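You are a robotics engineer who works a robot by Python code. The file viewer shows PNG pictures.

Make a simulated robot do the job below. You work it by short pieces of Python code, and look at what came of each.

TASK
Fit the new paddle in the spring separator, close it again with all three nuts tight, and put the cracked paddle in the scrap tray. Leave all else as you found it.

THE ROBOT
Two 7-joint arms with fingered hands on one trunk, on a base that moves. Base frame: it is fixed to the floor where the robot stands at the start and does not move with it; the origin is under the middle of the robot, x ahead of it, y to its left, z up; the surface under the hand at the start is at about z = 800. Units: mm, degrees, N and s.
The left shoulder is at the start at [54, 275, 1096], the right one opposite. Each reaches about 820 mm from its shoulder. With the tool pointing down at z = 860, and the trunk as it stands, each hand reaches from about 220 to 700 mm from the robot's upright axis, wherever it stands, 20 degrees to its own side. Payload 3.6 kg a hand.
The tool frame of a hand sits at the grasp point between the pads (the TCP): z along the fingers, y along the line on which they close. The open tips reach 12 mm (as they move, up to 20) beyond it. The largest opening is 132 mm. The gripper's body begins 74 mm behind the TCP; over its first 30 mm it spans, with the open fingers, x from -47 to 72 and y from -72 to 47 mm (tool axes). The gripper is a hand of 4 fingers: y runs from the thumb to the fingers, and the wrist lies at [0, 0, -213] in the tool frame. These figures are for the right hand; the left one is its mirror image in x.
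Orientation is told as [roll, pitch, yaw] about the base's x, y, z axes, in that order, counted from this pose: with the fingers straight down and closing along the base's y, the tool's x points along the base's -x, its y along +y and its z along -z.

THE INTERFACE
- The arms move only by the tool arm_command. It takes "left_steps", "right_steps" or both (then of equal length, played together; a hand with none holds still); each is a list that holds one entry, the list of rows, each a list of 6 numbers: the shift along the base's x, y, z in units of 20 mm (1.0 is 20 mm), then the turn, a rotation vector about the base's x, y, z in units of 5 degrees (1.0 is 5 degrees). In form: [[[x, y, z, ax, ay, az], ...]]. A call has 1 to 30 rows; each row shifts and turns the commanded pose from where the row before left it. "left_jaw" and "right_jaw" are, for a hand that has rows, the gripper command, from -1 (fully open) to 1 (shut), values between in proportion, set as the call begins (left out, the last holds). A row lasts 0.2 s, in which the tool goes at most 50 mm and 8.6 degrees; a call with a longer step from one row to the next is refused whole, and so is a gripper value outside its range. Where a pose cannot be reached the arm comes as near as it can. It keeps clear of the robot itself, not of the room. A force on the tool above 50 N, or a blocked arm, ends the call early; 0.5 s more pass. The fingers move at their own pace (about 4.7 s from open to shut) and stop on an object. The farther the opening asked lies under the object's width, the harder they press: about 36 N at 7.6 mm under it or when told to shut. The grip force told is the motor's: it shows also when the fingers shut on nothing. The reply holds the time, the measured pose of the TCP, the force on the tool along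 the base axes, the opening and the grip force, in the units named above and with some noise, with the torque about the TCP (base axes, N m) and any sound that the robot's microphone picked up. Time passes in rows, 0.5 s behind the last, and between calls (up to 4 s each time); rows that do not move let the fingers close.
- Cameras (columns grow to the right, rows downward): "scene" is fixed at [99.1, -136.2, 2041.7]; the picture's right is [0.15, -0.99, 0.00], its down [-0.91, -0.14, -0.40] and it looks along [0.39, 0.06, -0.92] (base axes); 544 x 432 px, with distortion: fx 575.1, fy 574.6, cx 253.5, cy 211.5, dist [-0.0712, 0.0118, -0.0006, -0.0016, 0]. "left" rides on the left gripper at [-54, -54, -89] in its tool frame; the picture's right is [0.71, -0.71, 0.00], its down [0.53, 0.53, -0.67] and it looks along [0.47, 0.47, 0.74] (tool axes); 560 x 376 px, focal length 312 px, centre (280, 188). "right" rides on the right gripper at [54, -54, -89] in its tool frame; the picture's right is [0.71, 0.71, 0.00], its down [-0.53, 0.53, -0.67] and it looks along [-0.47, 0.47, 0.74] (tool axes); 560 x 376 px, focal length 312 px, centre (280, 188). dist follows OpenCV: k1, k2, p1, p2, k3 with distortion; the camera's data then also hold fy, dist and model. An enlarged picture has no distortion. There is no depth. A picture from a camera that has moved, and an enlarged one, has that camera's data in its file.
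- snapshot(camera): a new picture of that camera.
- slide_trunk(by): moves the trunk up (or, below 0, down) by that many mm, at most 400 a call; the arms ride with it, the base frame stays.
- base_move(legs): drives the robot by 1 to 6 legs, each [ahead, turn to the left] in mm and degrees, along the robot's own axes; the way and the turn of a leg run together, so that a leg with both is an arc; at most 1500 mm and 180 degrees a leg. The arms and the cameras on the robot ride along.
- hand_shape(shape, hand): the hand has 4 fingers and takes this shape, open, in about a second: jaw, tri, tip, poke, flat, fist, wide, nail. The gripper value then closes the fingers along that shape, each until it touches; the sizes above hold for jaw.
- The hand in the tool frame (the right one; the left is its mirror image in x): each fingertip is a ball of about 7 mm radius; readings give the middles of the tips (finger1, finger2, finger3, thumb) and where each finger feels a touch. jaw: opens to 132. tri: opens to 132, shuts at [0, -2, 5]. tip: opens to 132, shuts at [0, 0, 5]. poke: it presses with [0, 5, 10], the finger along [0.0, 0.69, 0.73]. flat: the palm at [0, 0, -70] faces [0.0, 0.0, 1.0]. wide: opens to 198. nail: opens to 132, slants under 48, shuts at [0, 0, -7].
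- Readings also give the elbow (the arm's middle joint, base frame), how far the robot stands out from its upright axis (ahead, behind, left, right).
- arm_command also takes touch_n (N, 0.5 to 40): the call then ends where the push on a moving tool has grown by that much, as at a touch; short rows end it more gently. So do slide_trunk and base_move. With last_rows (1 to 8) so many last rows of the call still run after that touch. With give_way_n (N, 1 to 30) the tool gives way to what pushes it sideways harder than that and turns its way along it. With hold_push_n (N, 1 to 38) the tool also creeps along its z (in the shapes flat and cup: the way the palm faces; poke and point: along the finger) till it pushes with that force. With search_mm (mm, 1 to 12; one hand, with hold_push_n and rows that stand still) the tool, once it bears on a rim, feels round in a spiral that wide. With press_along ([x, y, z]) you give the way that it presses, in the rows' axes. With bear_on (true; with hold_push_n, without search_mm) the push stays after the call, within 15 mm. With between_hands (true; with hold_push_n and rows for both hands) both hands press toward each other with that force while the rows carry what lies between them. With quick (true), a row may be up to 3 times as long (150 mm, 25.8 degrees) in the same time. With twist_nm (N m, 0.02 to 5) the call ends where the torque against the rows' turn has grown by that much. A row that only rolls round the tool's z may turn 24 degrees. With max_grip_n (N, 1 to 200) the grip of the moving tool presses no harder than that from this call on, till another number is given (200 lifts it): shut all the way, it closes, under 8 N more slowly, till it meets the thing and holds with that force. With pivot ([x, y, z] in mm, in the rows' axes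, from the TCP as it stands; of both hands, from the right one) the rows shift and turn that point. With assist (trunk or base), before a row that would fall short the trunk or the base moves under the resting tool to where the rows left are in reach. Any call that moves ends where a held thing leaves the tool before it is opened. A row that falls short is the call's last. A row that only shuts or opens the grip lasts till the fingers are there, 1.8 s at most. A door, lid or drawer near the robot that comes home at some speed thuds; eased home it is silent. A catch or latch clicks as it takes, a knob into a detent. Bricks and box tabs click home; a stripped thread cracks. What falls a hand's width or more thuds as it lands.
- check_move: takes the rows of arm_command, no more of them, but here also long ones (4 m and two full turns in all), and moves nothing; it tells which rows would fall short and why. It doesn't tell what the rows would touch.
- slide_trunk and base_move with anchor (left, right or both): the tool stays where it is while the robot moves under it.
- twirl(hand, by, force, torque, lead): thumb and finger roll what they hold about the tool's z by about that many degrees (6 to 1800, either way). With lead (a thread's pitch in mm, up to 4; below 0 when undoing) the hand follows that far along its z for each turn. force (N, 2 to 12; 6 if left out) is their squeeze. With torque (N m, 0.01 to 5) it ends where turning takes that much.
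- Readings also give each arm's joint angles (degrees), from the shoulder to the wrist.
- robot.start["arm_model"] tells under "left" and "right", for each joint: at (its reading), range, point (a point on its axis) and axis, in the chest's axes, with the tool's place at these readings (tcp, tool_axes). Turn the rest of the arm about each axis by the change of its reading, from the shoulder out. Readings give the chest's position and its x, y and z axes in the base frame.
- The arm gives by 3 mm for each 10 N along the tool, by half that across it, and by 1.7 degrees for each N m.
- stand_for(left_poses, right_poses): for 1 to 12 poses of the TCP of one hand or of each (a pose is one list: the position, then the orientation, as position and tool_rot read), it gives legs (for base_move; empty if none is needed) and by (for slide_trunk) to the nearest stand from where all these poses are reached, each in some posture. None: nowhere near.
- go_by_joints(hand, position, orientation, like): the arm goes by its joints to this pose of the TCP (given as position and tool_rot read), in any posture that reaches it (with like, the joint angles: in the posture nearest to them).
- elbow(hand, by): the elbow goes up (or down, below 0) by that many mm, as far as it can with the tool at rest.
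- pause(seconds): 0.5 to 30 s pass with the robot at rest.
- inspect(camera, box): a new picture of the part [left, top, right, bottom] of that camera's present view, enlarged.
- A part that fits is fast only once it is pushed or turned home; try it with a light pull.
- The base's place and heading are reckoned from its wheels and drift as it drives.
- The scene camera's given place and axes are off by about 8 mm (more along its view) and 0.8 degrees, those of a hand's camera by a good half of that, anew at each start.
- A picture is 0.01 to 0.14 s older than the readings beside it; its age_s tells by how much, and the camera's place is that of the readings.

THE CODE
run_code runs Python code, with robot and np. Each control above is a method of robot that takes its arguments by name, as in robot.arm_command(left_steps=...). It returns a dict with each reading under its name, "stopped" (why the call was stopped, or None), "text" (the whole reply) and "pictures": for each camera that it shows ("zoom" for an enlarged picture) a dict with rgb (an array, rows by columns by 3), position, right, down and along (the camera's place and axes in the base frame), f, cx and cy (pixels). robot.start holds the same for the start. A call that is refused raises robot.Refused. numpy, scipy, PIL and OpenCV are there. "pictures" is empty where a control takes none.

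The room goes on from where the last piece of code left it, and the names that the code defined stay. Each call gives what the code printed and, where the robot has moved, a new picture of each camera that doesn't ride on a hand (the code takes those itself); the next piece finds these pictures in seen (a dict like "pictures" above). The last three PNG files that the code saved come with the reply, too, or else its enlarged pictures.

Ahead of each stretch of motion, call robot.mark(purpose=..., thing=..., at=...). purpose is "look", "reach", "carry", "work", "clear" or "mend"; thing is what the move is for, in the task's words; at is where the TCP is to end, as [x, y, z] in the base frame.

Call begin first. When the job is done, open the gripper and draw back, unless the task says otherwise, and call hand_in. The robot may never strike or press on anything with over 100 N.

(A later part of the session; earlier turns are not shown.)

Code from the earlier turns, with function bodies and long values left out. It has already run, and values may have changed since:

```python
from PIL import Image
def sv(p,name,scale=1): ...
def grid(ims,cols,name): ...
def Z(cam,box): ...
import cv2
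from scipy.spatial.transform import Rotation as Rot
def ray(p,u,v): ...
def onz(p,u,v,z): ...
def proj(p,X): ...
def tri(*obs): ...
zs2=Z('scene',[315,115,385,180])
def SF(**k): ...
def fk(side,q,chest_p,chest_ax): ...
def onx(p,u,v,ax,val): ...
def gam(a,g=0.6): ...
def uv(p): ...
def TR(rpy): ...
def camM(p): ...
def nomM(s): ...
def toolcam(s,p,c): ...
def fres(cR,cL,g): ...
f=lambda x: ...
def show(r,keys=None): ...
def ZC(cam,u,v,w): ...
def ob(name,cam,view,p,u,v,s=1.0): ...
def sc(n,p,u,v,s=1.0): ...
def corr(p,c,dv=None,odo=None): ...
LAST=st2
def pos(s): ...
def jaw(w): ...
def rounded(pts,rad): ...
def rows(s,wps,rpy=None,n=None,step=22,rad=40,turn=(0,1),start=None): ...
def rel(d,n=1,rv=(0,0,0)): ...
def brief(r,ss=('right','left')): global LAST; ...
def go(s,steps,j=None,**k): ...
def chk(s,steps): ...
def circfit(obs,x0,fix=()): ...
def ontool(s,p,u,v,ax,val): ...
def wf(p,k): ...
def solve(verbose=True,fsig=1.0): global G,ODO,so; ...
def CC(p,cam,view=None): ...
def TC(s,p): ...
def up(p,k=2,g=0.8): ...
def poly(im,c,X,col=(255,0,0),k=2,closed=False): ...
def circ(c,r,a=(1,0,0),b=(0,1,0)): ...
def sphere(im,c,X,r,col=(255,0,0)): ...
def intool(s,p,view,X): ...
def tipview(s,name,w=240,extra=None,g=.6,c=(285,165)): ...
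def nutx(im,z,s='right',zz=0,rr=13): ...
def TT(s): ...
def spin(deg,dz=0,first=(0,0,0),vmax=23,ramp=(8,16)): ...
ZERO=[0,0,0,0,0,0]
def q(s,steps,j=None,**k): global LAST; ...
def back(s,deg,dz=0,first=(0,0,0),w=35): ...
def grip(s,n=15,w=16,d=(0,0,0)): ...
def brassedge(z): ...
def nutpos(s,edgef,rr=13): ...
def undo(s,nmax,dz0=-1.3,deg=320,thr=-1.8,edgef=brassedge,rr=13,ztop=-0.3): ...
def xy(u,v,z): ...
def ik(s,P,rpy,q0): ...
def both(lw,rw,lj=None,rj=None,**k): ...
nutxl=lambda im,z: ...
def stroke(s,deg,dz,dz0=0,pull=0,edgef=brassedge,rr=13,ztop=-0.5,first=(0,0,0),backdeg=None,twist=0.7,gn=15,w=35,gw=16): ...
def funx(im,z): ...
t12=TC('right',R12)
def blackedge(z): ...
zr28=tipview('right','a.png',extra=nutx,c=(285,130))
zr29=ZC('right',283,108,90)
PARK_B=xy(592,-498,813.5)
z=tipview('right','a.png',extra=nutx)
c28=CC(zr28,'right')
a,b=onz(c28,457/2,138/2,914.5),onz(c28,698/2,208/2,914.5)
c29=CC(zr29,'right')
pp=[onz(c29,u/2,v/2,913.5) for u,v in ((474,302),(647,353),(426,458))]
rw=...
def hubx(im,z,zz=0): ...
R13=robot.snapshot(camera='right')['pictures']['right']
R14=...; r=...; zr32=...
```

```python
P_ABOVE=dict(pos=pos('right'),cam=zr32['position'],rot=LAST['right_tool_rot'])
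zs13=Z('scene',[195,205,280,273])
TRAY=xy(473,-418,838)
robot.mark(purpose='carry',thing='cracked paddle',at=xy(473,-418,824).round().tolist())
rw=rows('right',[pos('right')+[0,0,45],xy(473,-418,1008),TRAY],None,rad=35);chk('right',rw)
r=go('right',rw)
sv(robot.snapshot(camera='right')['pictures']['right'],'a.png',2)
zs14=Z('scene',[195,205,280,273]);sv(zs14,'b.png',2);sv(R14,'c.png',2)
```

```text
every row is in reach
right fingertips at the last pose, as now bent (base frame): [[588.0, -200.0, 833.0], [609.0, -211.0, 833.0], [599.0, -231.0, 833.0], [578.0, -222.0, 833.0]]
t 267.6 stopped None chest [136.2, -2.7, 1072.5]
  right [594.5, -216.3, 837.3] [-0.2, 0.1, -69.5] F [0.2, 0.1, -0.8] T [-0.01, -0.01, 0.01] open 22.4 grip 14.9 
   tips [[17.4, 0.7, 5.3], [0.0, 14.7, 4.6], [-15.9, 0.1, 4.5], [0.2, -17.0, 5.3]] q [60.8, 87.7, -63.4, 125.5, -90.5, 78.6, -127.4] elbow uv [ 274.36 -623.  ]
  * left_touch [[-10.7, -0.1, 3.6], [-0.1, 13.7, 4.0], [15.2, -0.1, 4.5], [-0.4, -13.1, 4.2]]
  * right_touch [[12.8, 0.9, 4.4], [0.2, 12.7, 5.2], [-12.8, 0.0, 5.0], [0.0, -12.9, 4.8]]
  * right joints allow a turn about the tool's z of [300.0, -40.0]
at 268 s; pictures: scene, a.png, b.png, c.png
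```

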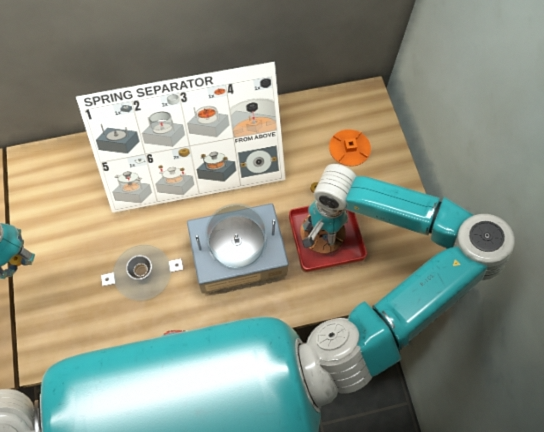

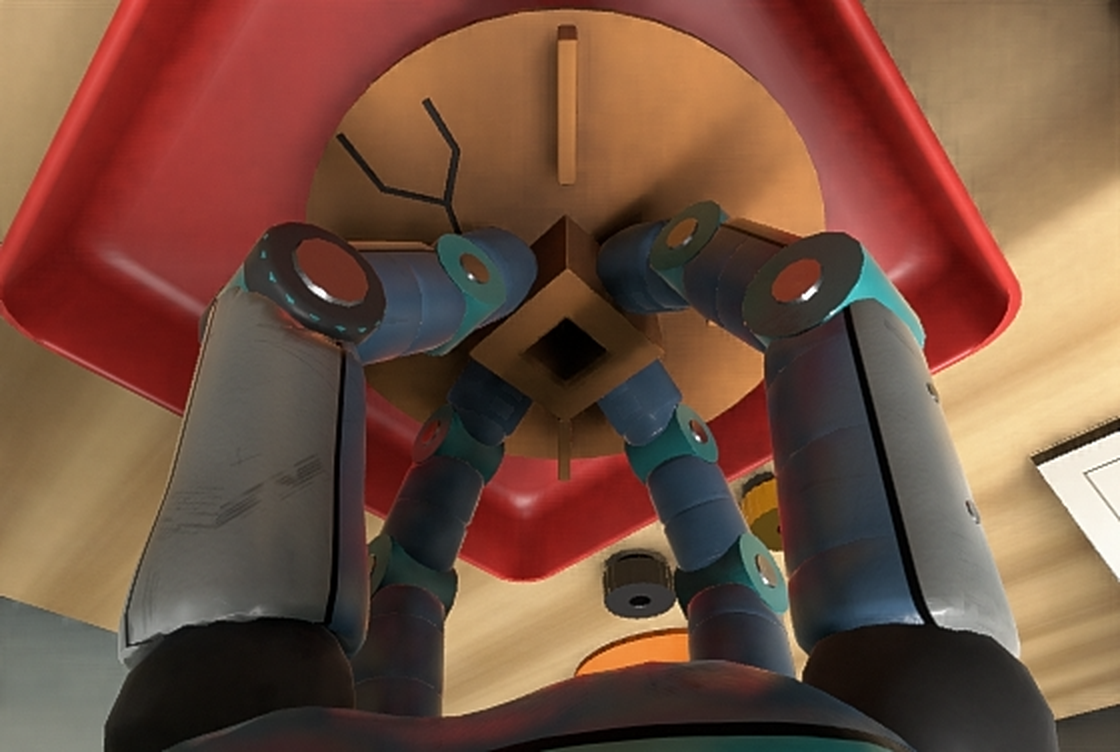

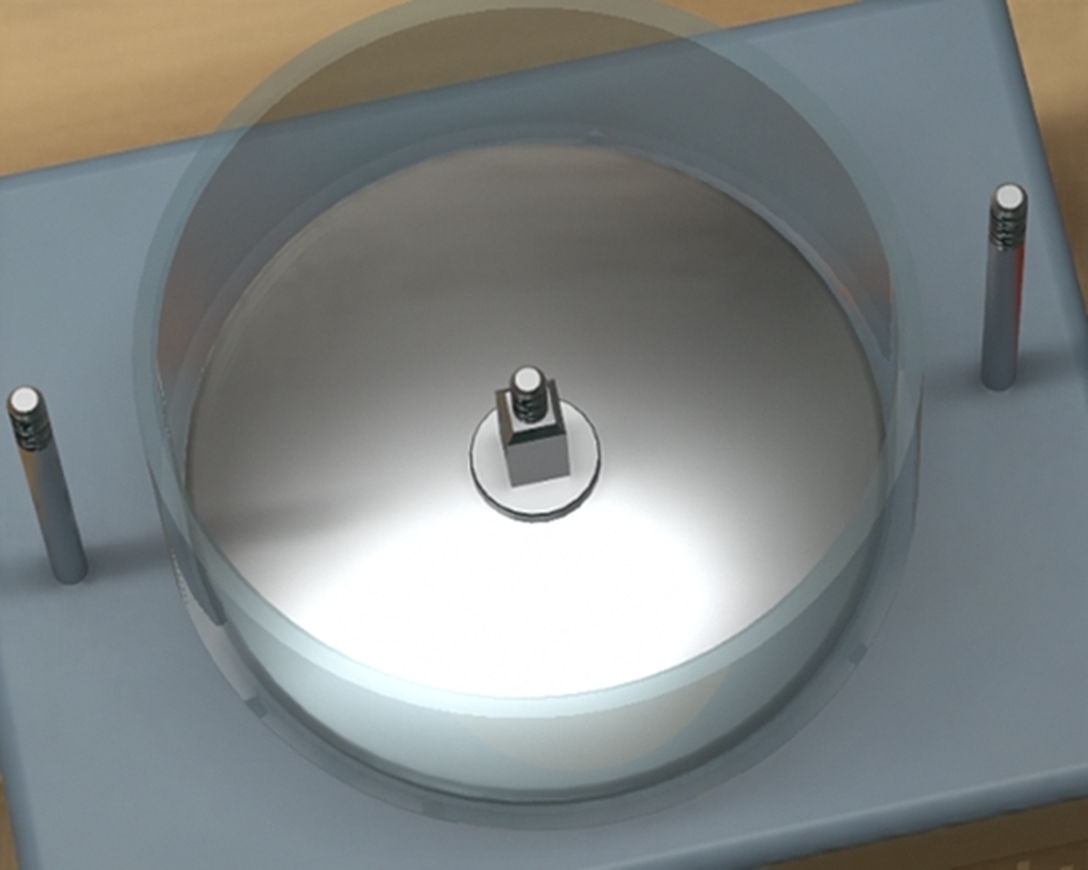

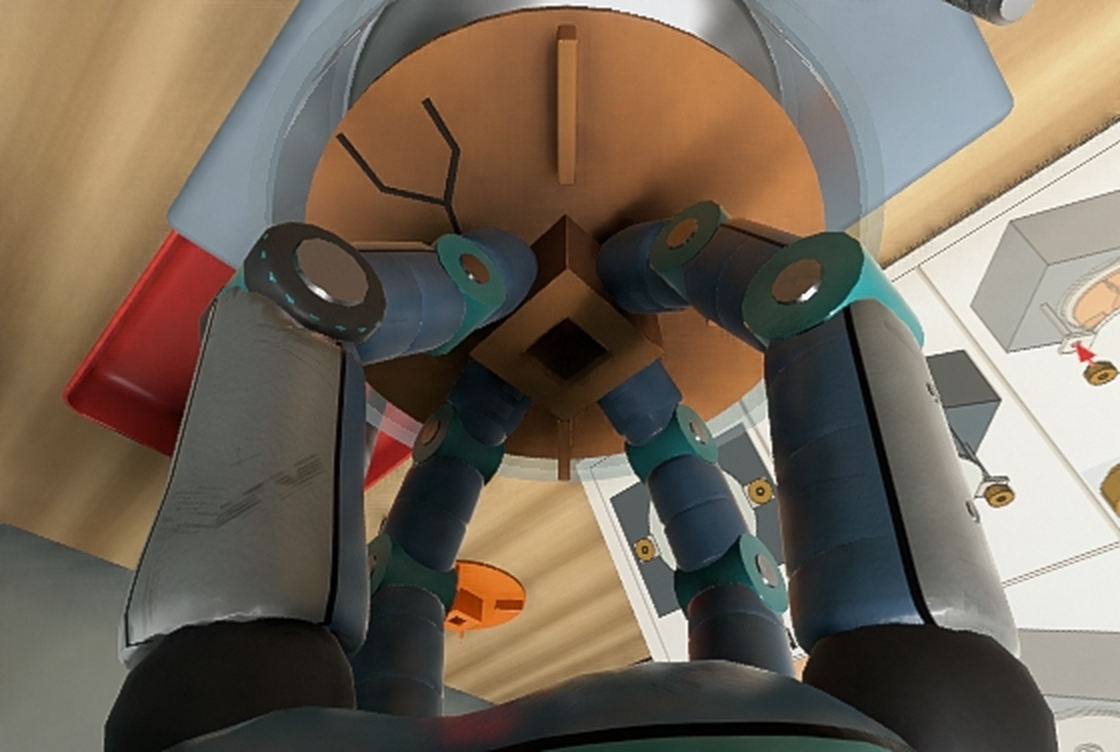

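```python
r=q('right',[rel([0,0,-6],2)[0]+rel([0,0,-16],8)[0]],touch_n=2)
c2=CC(zs2,'scene');hp=[onz(c2,u-544,v,821) for u,v in ((791,224),(863,215),(851,157),(781,164))]
yawN=np.mean([np.degrees(np.arctan2(*(hp[0]-hp[1])[1::-1]))-90,np.degrees(np.arctan2(*(hp[3]-hp[2])[1::-1]))-90,np.degrees(np.arctan2(*(hp[3]-hp[0])[1::-1])),np.degrees(np.arctan2(*(hp[2]-hp[1])[1::-1]))]);NEW=np.mean(hp,0);print(NEW,yawN)
if r['stopped'] and pos('right')[2]<830:
    robot.mark(purpose='clear',thing='cracked paddle',at=xy(473,-418,870).round().tolist())
    r=q('right',[[ZERO]],jaw(38))
    robot.mark(purpose='reach',thing='new paddle',at=[round(NEW[0]),round(NEW[1]),820])
    rw=rows('right',[pos('right')+[0,0,60],[NEW[0],NEW[1],885],[NEW[0],NEW[1],850]],[0,0,yawN-90],rad=35,turn=(0.15,0.9));t=robot.check_move(right_steps=rw)['text'];print(t)
    if 'short' not in t: r=go('right',rw)
zr33=tipview('right','a.png',extra=lambda im,z:hubx(im,z,29),c=(285,130))
sv(Z('scene',[280,170,380,280]),'b.png',2)
```

```text
269.8 right [593.1, -216.3, 822.7] [-0.1, 0.1, -69.5] F [0.6, 0.4, 0.5] T [-0.02, -0.02, 0.01] open 22.5 grip 15.6 q7 -127.1 touch [1, 1, 1, 1] STOP stopped in row 8 (right hand): the force on the tool changed by as much as was asked; the commanded pose now lies on the row's line, as far along as the tool got {}
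[ 836.68 -261.6   821.  ] 13.820554235366883
271.3 right [593.1, -216.4, 822.3] [-0.2, 0.1, -69.5] F [0.14, 0.09, 0.75] T [0.03, 0.03, 0.01] open 38.0 grip 0.0 q7 -127.1 touch []   {}
every row is in reach
right fingertips at the last pose, as now bent (base frame): [[831.0, -236.0, 845.0], [863.0, -255.0, 845.0], [844.0, -287.0, 845.0], [813.0, -267.0, 845.0]]
t 274.8 stopped None chest [136.5, -2.6, 1072.5]
  right [838.5, -262.6, 849.8] [-0.2, 0.1, -76.2] F [0.9, 0.2, 0.1] T [-0.02, 0.0, -0.01] open 38.0 grip 0.0 
   tips [[25.2, -0.5, 4.7], [0.1, 25.9, 5.5], [-25.7, 0.1, 4.8], [-0.4, -25.3, 5.2]] q [73.0, 61.1, -63.5, 51.2, -91.6, 88.6, -168.5] elbow uv [ 395.68 -539.56]
  * left_touch [[-10.0, -0.4, 4.2], [0.3, 13.0, 3.9], [15.2, -0.3, 3.8], [0.4, -13.0, 3.5]]
  * right joints allow a turn about the tool's z of [340.0, 0.0]
at 275 s; pictures: scene, a.png, b.png
```

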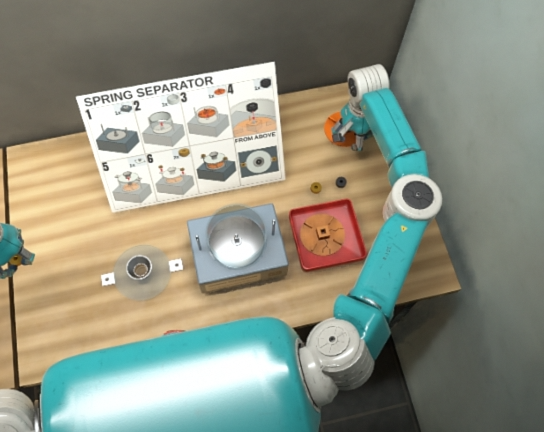

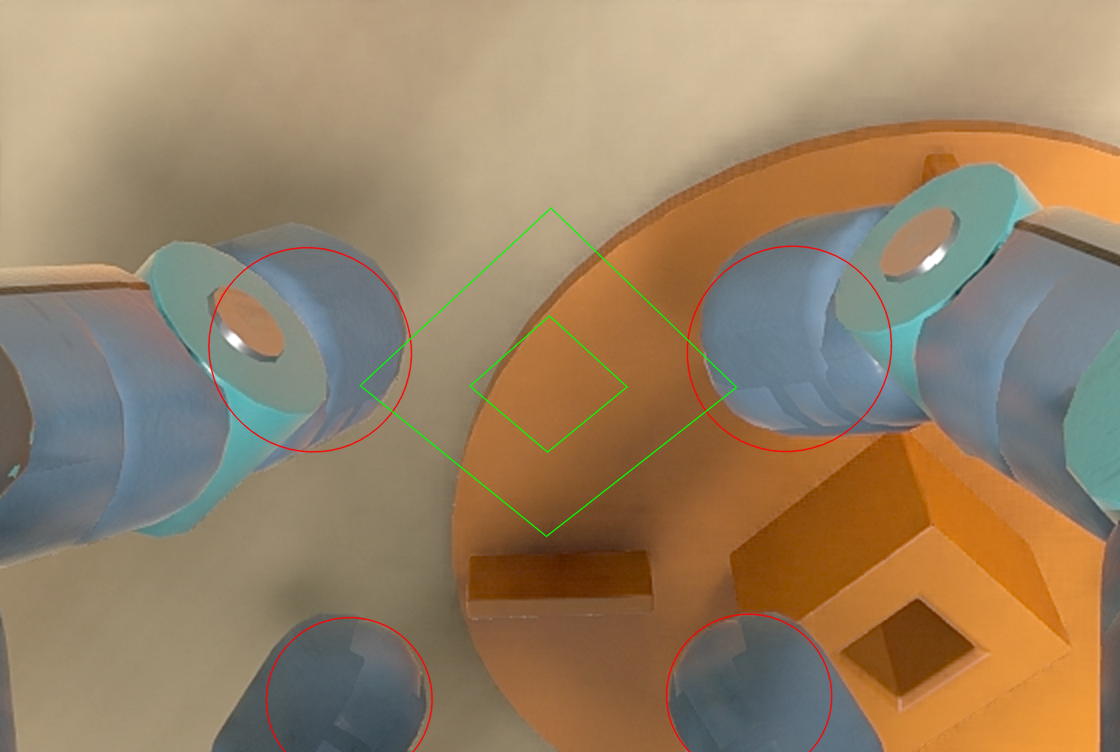

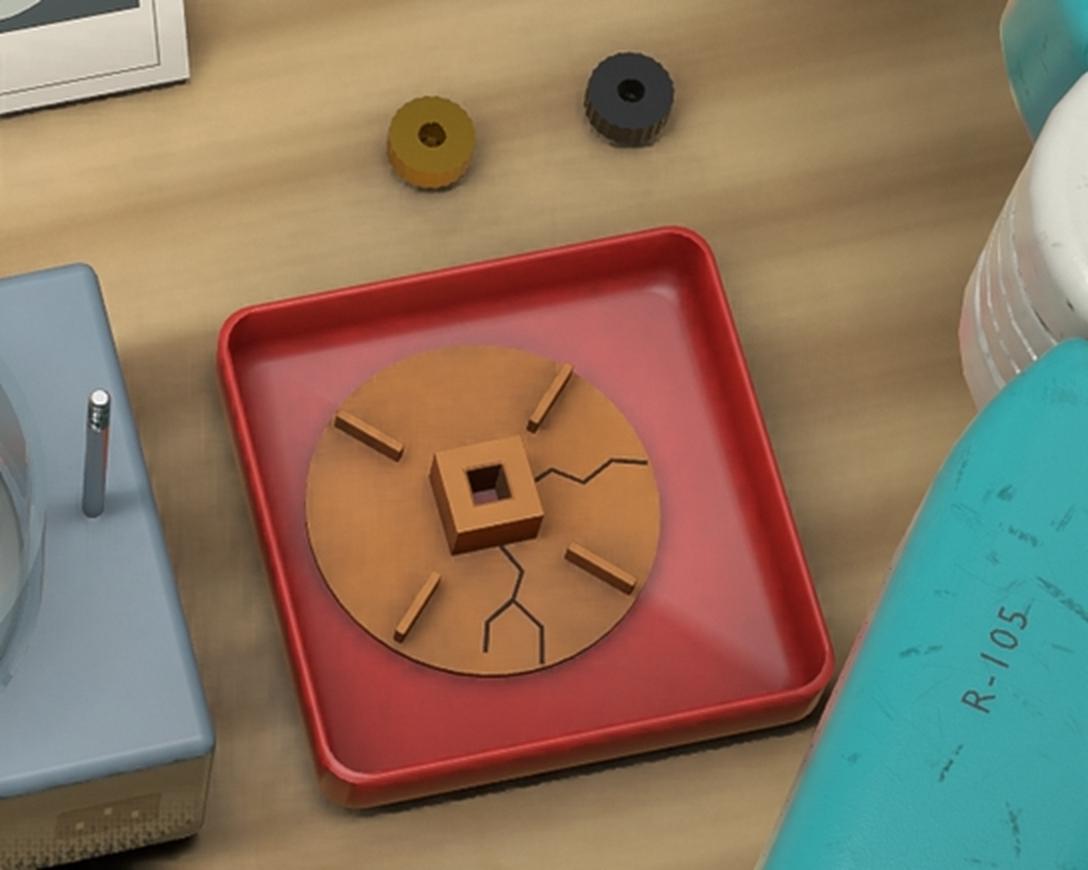

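```python
zr34=ZC('right',365,185,150);sv(zr34,'a.png',2)
sv(robot.snapshot(camera='right')['pictures']['right'],'b.png',2)
sv(Z('scene',[300,80,400,160]),'c.png',2)
tc=TC('right',zr33)
for h in (27,29,31):
    pp=np.array([onz(tc,u/2,v/2,h) for u,v in ((921,594),(989,651),(901,712),(836,650))]);print(h,pp.mean(0),np.linalg.norm(pp-np.roll(pp,1,0),axis=1),np.linalg.norm(onz(tc,932/2,526/2,h)-onz(tc,1071/2,646/2,h)))
X=pos('right')+TT('right')@np.array([onz(tc,u/2,v/2,29) for u,v in ((921,594),(989,651),(901,712),(836,650))]).mean(0);print(X,uv(X))
chk('right',rows('right',[[X[0],X[1],850],[X[0],X[1],820]],[0,0,-76]))
chk('right',rows('right',[[X[0],X[1],850],[X[0],X[1],820]],[0,0,14]))
print(ik('right',X,[0,0,-76],LAST['right_joint angles']))
```

```text
27 [ 5.55 51.14 27.  ] [11.18 12.02 12.31 12.86] 24.415418352903608
29 [ 4.78 52.92 29.  ] [11.37 12.22 12.52 13.08] 24.83198091345712
31 [ 4.01 54.69 31.  ] [11.57 12.43 12.73 13.3 ] 25.248543474010624
[ 888.64 -245.31  820.62] [ 736.9  -553.93]
right hand would fall short: row 2, 3 (row 2: joint 7 at its end (1 is at the shoulder); short by 20.0 mm and 0.0 degrees; the last pose is in reach with the trunk moved by -100.0 mm; with assist the robot looks for a place from which the rows are in reach)
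right fingertips at the last pose, as now bent (base frame): [[881.0, -219.0, 816.0], [913.0, -238.0, 816.0], [894.0, -269.0, 816.0], [863.0, -250.0, 816.0]]
right hand would fall short: row 3, 4, 5, 6, 7, 8, 9, 10, 11, 12, 13, 14, 15, 16, 17, 18, 19 (row 3: joint 7 at its end (1 is at the shoulder); short by 3.0 mm and 3.0 degrees; the last pose is in reach with the trunk moved by -100.0 mm; with assist the robot looks for a place from which the rows are in reach)
right fingertips at the last pose, as now bent (base frame): [[862.0, -251.0, 815.0], [881.0, -219.0, 816.0], [913.0, -238.0, 815.0], [894.0, -268.0, 815.0]]
(array([  80.64,   41.18,  -75.45,   11.13,  -84.68,   82.79, -187.92]), array([ 452.61, -443.61]))
at 275 s; pictures: scene, a.png, b.png, c.png
```

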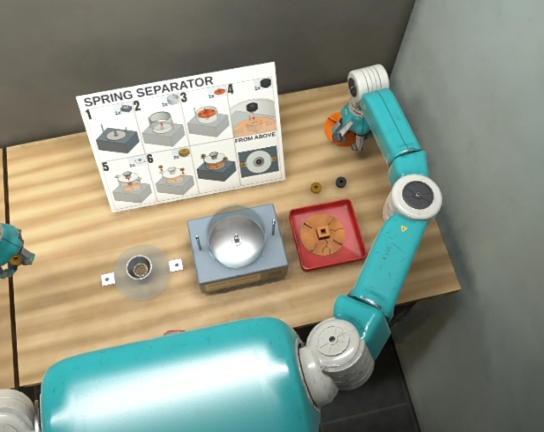

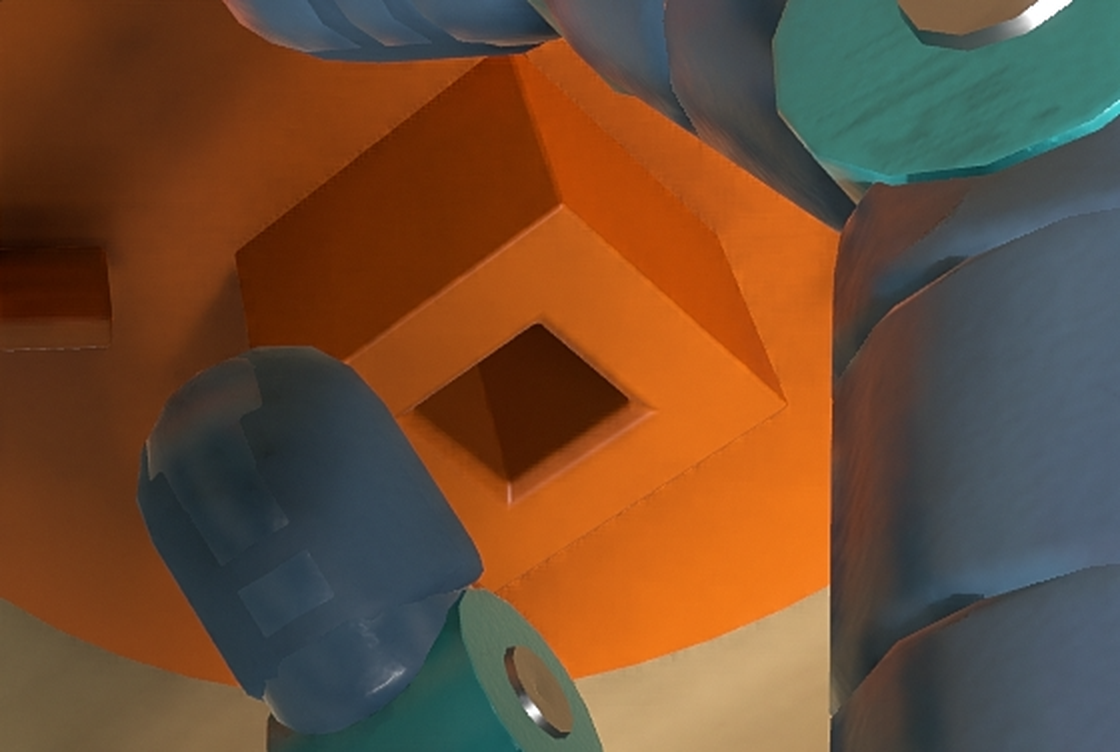

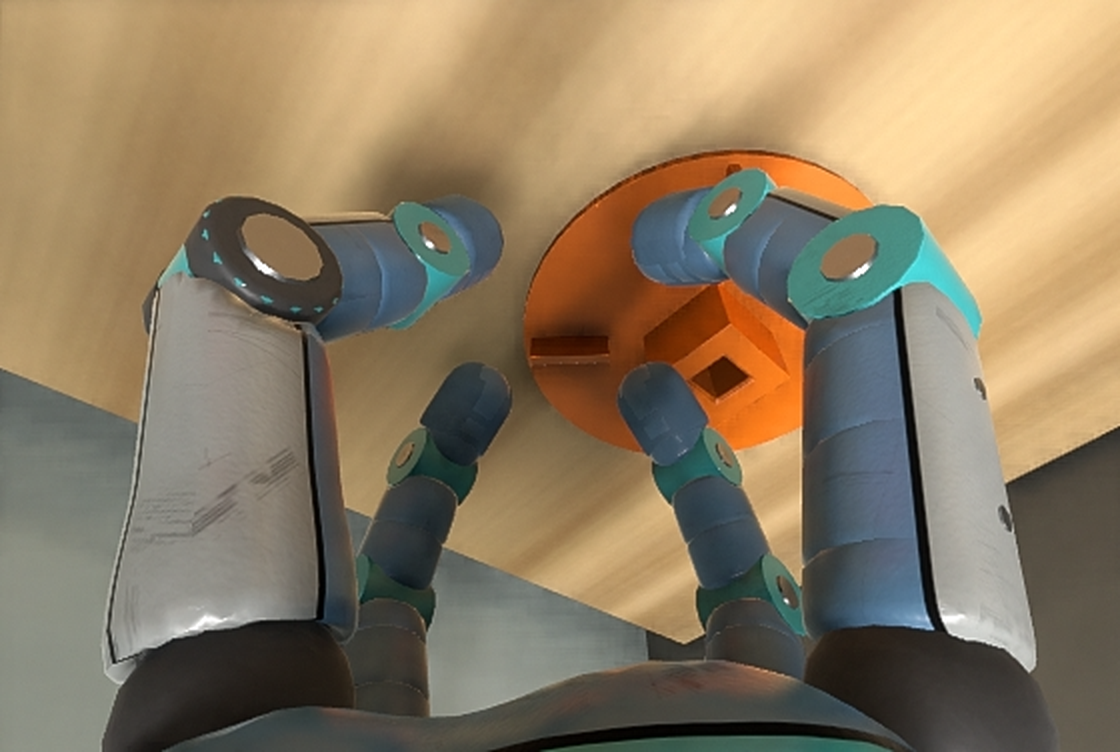

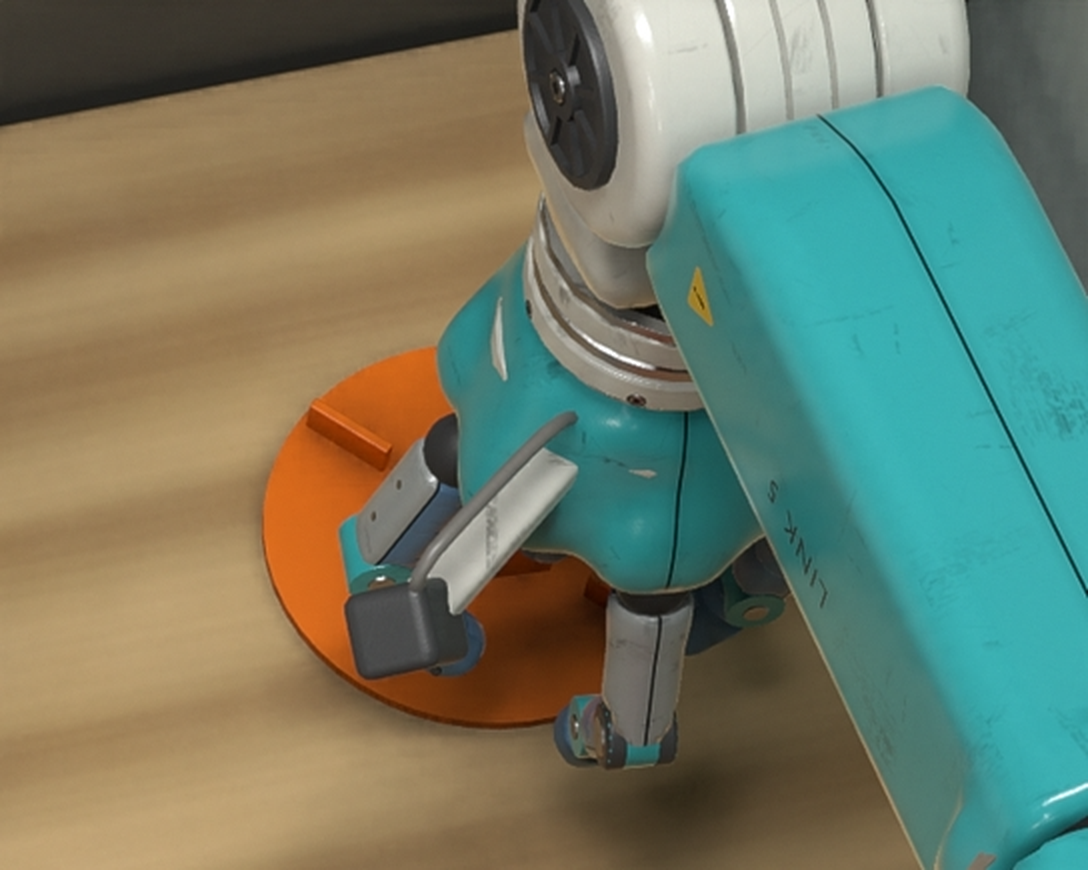

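```python
t34=TC('right',zr34)
for h in (29,30.5):
    a,b,c=[onz(t34,u/2,v/2,h) for u,v in ((561,205),(788,404),(346,362))]
    hh=np.array([onz(t34,u/2,v/2,h) for u,v in ((542,315),(657,412),(510,507),(398,411))]).mean(0)
    print(h,a,b,hh,np.degrees(np.arctan2(*(b-a)[1::-1]))-90,np.degrees(np.arctan2(*(a-c)[1::-1])))
def tilted(yaw,ang,az=0.0):
    ax=np.array([np.sin(np.radians(az)),-np.cos(np.radians(az)),0])
    return (Rot.from_rotvec(ax*np.radians(ang))*Rot.from_euler('z',yaw,degrees=True)).as_euler('xyz',degrees=True)
for ang in (0,2,4,6,8):
    o=tilted(-166,ang);print(ang,TR(o)[:,2],ik('right',X,o,LAST['right_joint angles'])[0])
    chk('right',rows('right',[[X[0],X[1],850],[X[0],X[1],819]],o,turn=(0,0.5)))
```

```text
29 [16.57 39.6  29.  ] [17.89 65.02 29.  ] [ 4.57 53.01 29.  ] -2.9723714599517024 -2.857296811998393
30.5 [16.14 40.76 30.5 ] [17.48 66.51 30.5 ] [ 3.99 54.35 30.5 ] -2.9723714599517024 -2.8572968119984274
0 [ 0.  0. -1.] [ 80.64  41.18 -75.43  11.13 -84.7   82.79 -97.92]
right hand would fall short: row 18, 21 (row 18: the arm is stretched; short by 5.0 mm and 0.0 degrees; the last pose is in reach with the trunk moved by -100.0 mm; with assist the robot looks for a place from which the rows are in reach)
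right fingertips at the last pose, as now bent (base frame): [[913.0, -238.0, 815.0], [894.0, -269.0, 815.0], [863.0, -251.0, 815.0], [882.0, -220.0, 814.0]]
2 [ 0.03 -0.   -1.  ] [ 80.31  41.1  -72.45  11.16 -87.7   81.74 -97.86]
right hand would fall short: row 22 (row 22: the arm is stretched; short by 3.0 mm and 0.0 degrees; the last pose is in reach with the trunk moved by -50.0 mm; with assist the robot looks for a place from which the rows are in reach)
right fingertips at the last pose, as now bent (base frame): [[913.0, -238.0, 815.0], [894.0, -269.0, 815.0], [863.0, -251.0, 814.0], [882.0, -220.0, 814.0]]
4 [ 0.07 -0.   -1.  ] [ 79.75  41.03 -67.43  11.42 -92.67  80.89 -97.69]
every row is in reach
right fingertips at the last pose, as now bent (base frame): [[913.0, -238.0, 816.0], [894.0, -269.0, 815.0], [863.0, -251.0, 813.0], [882.0, -220.0, 814.0]]
6 [ 0.1  -0.   -0.99] [ 76.4   47.56 -65.26  26.46 -94.98  79.72 -89.68]
every row is in reach
right fingertips at the last pose, as now bent (base frame): [[913.0, -238.0, 817.0], [895.0, -269.0, 815.0], [863.0, -251.0, 812.0], [882.0, -220.0, 814.0]]
8 [ 0.14 -0.   -0.99] [ 74.55  51.1  -64.92  34.58 -95.81  77.94 -85.23]
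every row is in reach
right fingertips at the last pose, as now bent (base frame): [[913.0, -238.0, 818.0], [895.0, -269.0, 816.0], [863.0, -251.0, 811.0], [882.0, -220.0, 814.0]]
at 275 s; pictures: scene
```

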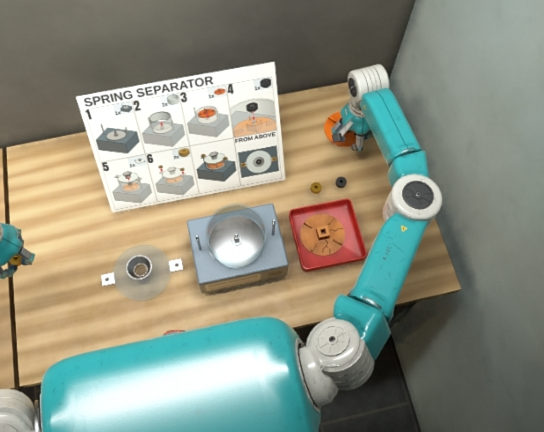

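```python
X=pos('right')+TT('right')@[4.4,53.5,29.5];X[0]-=0.8;print(X)
robot.mark(purpose='reach',thing='new paddle',at=[round(X[0]),round(X[1]),820])
o=tilted(-163.3,6)
rw=rows('right',[X+[-2.8,0,27]],o,n=15);t=robot.check_move(right_steps=rw)['text'];print(t,np.abs(rw[0]).max(0))
if 'short' not in t:r=go('right',rw)
zr35=tipview('right','a.png',extra=lambda im,z:hubx(im,z,27),c=(285,130))
```

```text
[ 888.49 -245.54  820.12]
every row is in reach
right fingertips at the last pose, as now bent (base frame): [[910.0, -237.0, 845.0], [893.0, -269.0, 844.0], [860.0, -252.0, 840.0], [878.0, -221.0, 842.0]] [0.21 0.08 0.01 0.08 0.09 1.54]
t 278.3 stopped None chest [136.4, -2.7, 1072.5]
  right [884.6, -244.6, 847.8] [2.0, 5.7, -163.3] F [0.0, -0.3, 0.3] T [0.01, -0.01, -0.01] open 38.0 grip 0.0 
   tips [[25.2, -0.5, 4.7], [0.1, 25.9, 5.5], [-25.7, 0.1, 4.8], [-0.4, -25.3, 5.2]] q [77.1, 52.0, -64.3, 34.9, -95.9, 82.9, -87.8] elbow uv [ 423.8  -498.19]
  * left_touch [[-11.4, -0.4, 4.2], [-0.6, 13.0, 3.7], [15.4, -0.5, 3.4], [-0.2, -12.2, 4.2]]
  * right joints allow a turn about the tool's z of [260.0, -80.0]
at 278 s; pictures: scene, a.png
```

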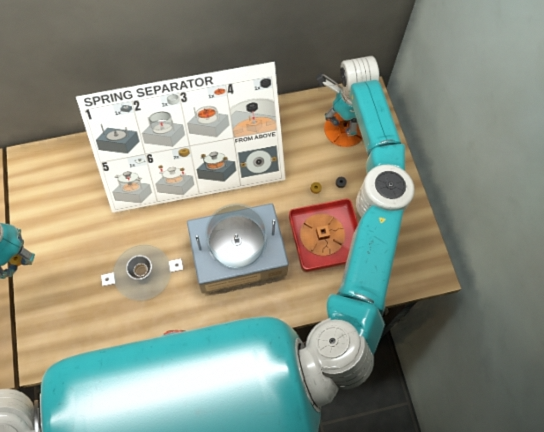

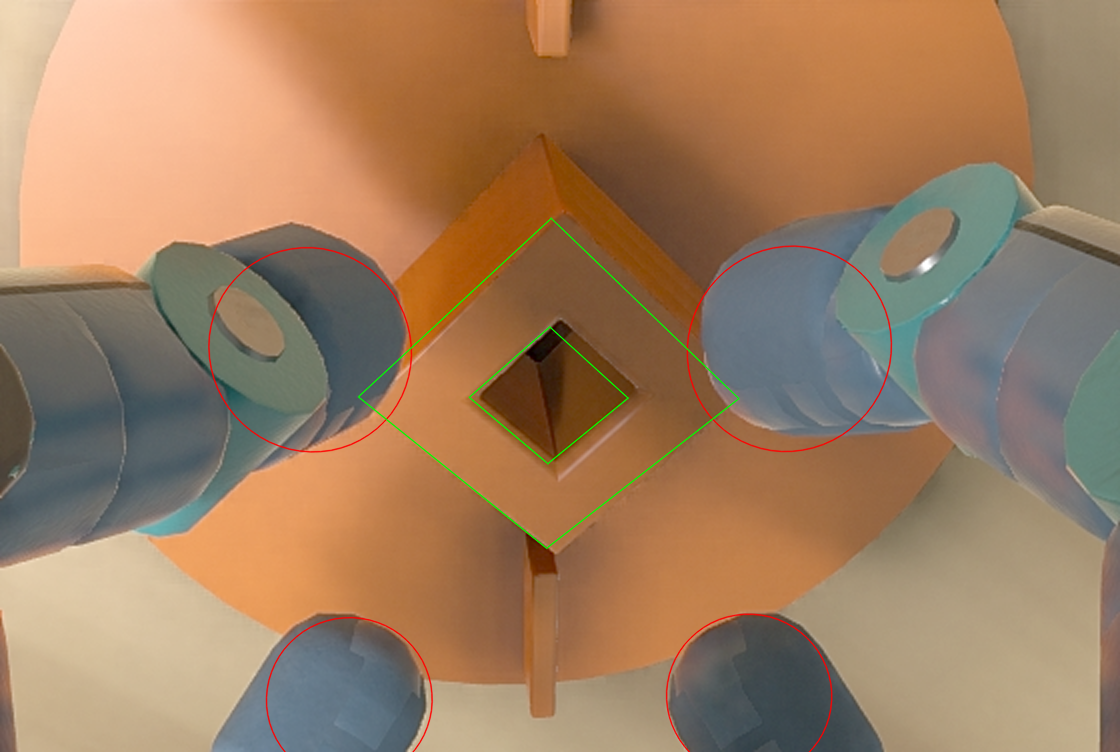

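```python
rw=rows('right',[pos('right')+TT('right')@[0.8,0.5,28.5]],None,n=4);t=robot.check_move(right_steps=rw)['text'];print(t)
r=q('right',rw,jaw(33),touch_n=4)
if not r['stopped']:
    dirb=-np.array([np.cos(np.radians(16.7)),np.sin(np.radians(16.7)),0])
    r=q('right',rows('right',[pos('right')+dirb*26],[0,0,-163.3],n=6),jaw(28),touch_n=6)
    print(r['right_fingertips'])
zr36=tipview('right','a.png',extra=hubx)
```

```text
every row is in reach
right fingertips at the last pose, as now bent (base frame): [[914.0, -237.0, 817.0], [896.0, -270.0, 815.0], [864.0, -252.0, 812.0], [882.0, -221.0, 814.0]]
279.9 right [888.8, -243.1, 819.0] [2.0, 5.7, -163.3] F [0.2, -0.3, -0.9] T [-0.04, 0.02, 0.0] open 32.1 grip 0.1 q7 -90.8 touch []   {}
281.6 right [865.4, -253.0, 820.1] [0.2, 0.1, -163.3] F [0.4, 0.0, 0.2] T [-0.01, -0.01, -0.03] open 28.7 grip 5.9 q7 -90.5 touch [1, 1, 1, 1]   {}
[[18.0, 0.0, 3.2], [0.3, 17.6, 4.5], [-17.8, -0.1, 3.6], [0.6, -17.1, 3.9]]
at 282 s; pictures: scene, a.png
```

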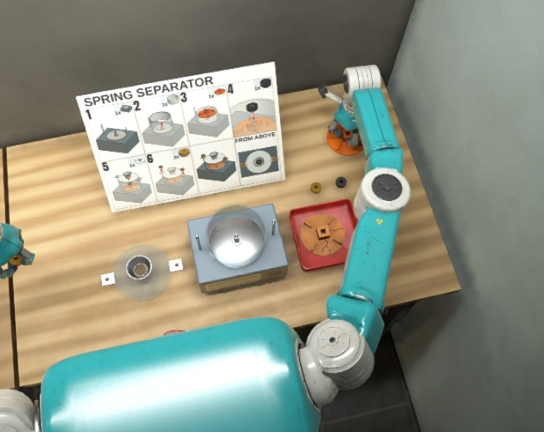

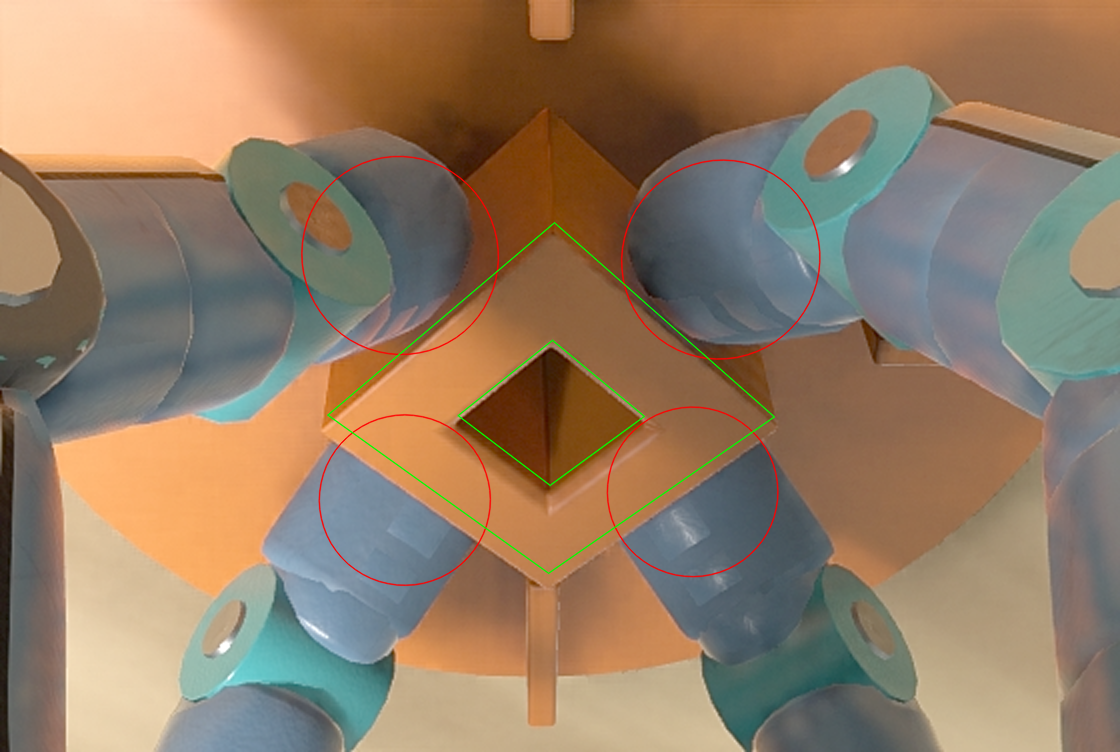

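```python
r=q('right',[[ZERO]],jaw(15),max_grip_n=15)
robot.mark(purpose='carry',thing='new paddle',at=[518,-30,913])
rw=rows('right',[pos('right')+[-5,0,75],xy(550,-410,1008),[517.9,-30.2,1008],[517.9,-30.2,963]],[0,0,-69.3],rad=38,turn=(0.12,0.9));t=robot.check_move(right_steps=rw)['text'];print(t,np.abs(rw[0]).max(0))
if 'short' not in t:r=go('right',rw)
zr37=tipview('right','a.png',extra=hubx);R15=robot.snapshot(camera='right')['pictures']['right'];zs15=Z('scene',[195,205,280,273])
print(zr37['position'],P_ABOVE)
def blend(a,b,name,k=2):
    A=cv2.cvtColor(up(a,k),cv2.COLOR_RGB2GRAY);B=cv2.cvtColor(up(b,k),cv2.COLOR_RGB2GRAY)
    Image.fromarray(np.dstack([A,B,B])).save(name)
blend(R14,R15,'b.png');blend(zs13,zs15,'c.png')
```

```text
282.4 right [865.4, -252.7, 819.6] [0.1, 0.1, -163.3] F [0.05, 0.38, -0.05] T [0.02, -0.04, -0.01] open 28.2 grip 15.0 q7 -90.5 touch [1, 1, 1, 1]   {}
every row is in reach
right fingertips at the last pose, as now bent (base frame): [[510.0, -14.0, 960.0], [532.0, -24.0, 960.0], [522.0, -46.0, 960.0], [500.0, -36.0, 959.0]] [1.11 0.93 0.84 0.   0.   1.18]
t 288.2 stopped None chest [136.3, -2.6, 1072.8]
  right [515.1, -28.9, 962.3] [-0.1, -0.1, -69.2] F [0.3, -0.1, -0.9] T [0.01, 0.0, 0.0] open 28.7 grip 15.2 
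   tips [[17.0, 0.1, 3.1], [0.2, 16.6, 3.2], [-17.1, -1.0, 3.0], [0.4, -17.5, 3.2]] q [88.7, 55.8, -60.2, 123.0, -76.7, 97.3, -92.7] elbow uv [ 424.06 -500.55]
  * left_touch [[-10.9, 0.1, 3.9], [0.8, 12.6, 4.0], [15.4, 0.2, 3.9], [-0.2, -13.3, 4.1]]
  * right_touch [[12.7, 0.5, 3.2], [0.1, 12.5, 3.2], [-13.3, 0.4, 3.9], [0.3, -12.8, 4.2]]
  * right joints allow a turn about the tool's z of [270.0, -80.0]
[ 445.7    2.6 1053. ] {'pos': array([517.4, -29.7, 962.9]), 'cam': array([ 448.6,    0.4, 1053.2]), 'rot': [-0.2, 0.1, -69.5]}
at 288 s; pictures: scene, a.png, b.png, c.png
```

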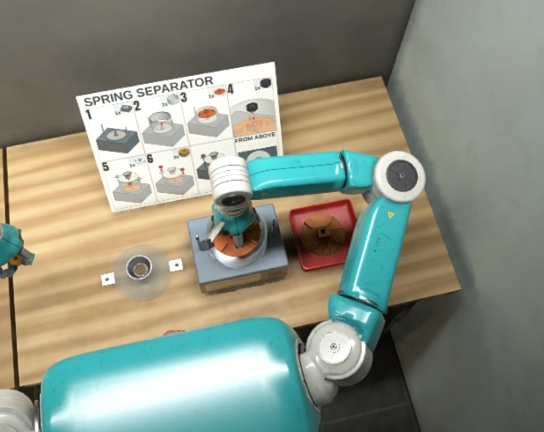

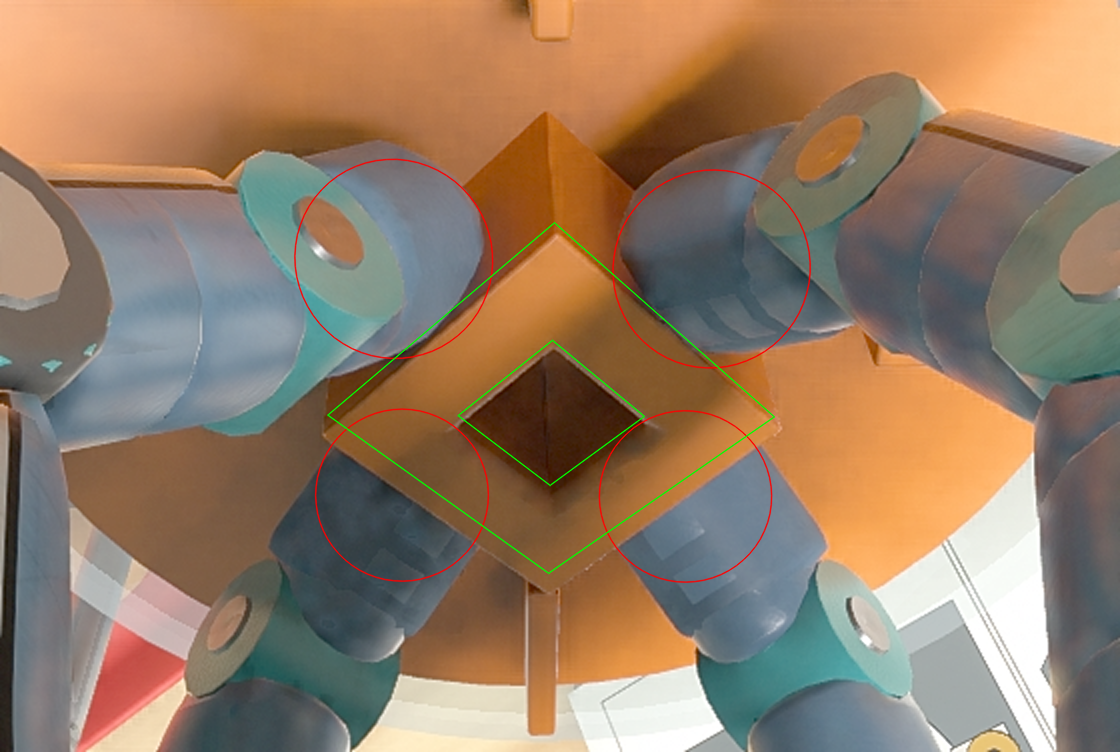

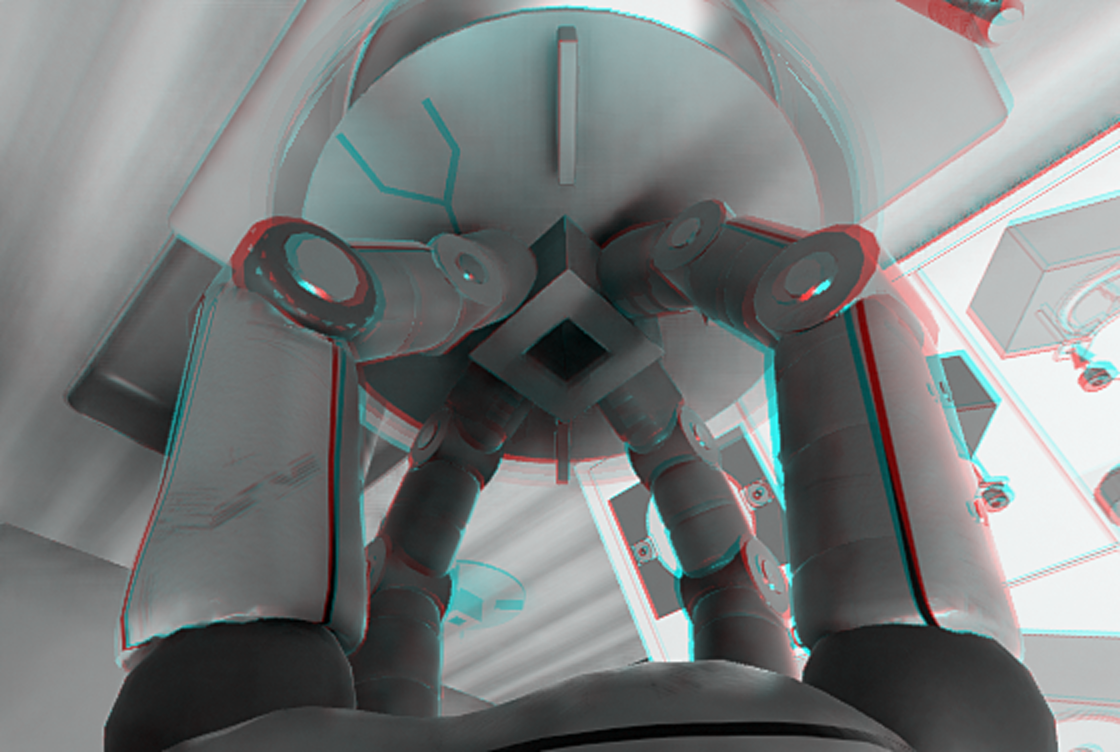

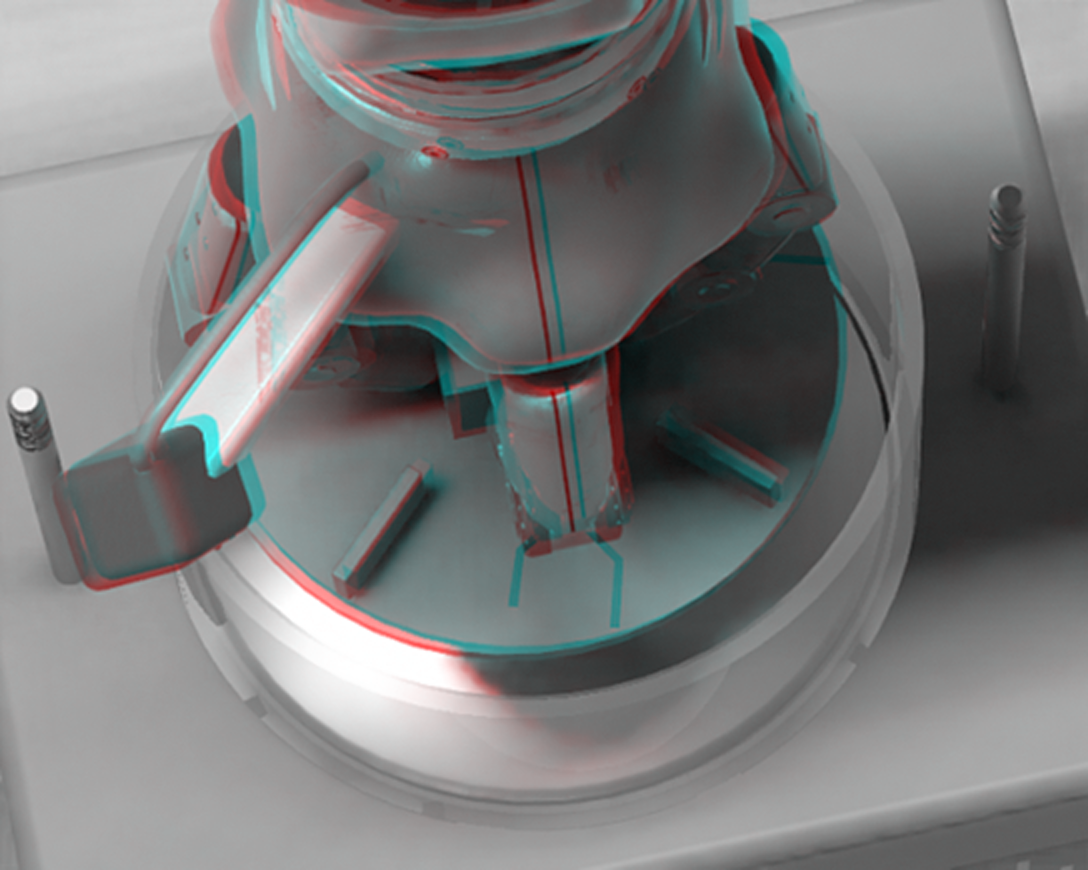

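```python
robot.mark(purpose='work',thing='new paddle',at=[518,-30,913])
r=q('right',[rel([2.0,-1.6,-12],3)[0]+rel([0,0,-42],14)[0]],touch_n=5)
zr38=tipview('right','a.png',extra=hubx);R16=robot.snapshot(camera='right')['pictures']['right'];blend(R13,R16,'b.png')
```

```text
292.4 right [517.1, -31.0, 910.8] [-0.1, 0.0, -69.2] F [0.6, 1.2, 1.5] T [0.04, -0.03, 0.03] open 28.7 grip 15.0 q7 -92.9 touch [1, 1, 1, 1] STOP stopped in row 17 (right hand): the force on the tool changed by as much as was asked; the commanded pose now lies on the row's line, as far along as the tool got {}
at 292 s; pictures: scene, a.png, b.png
```

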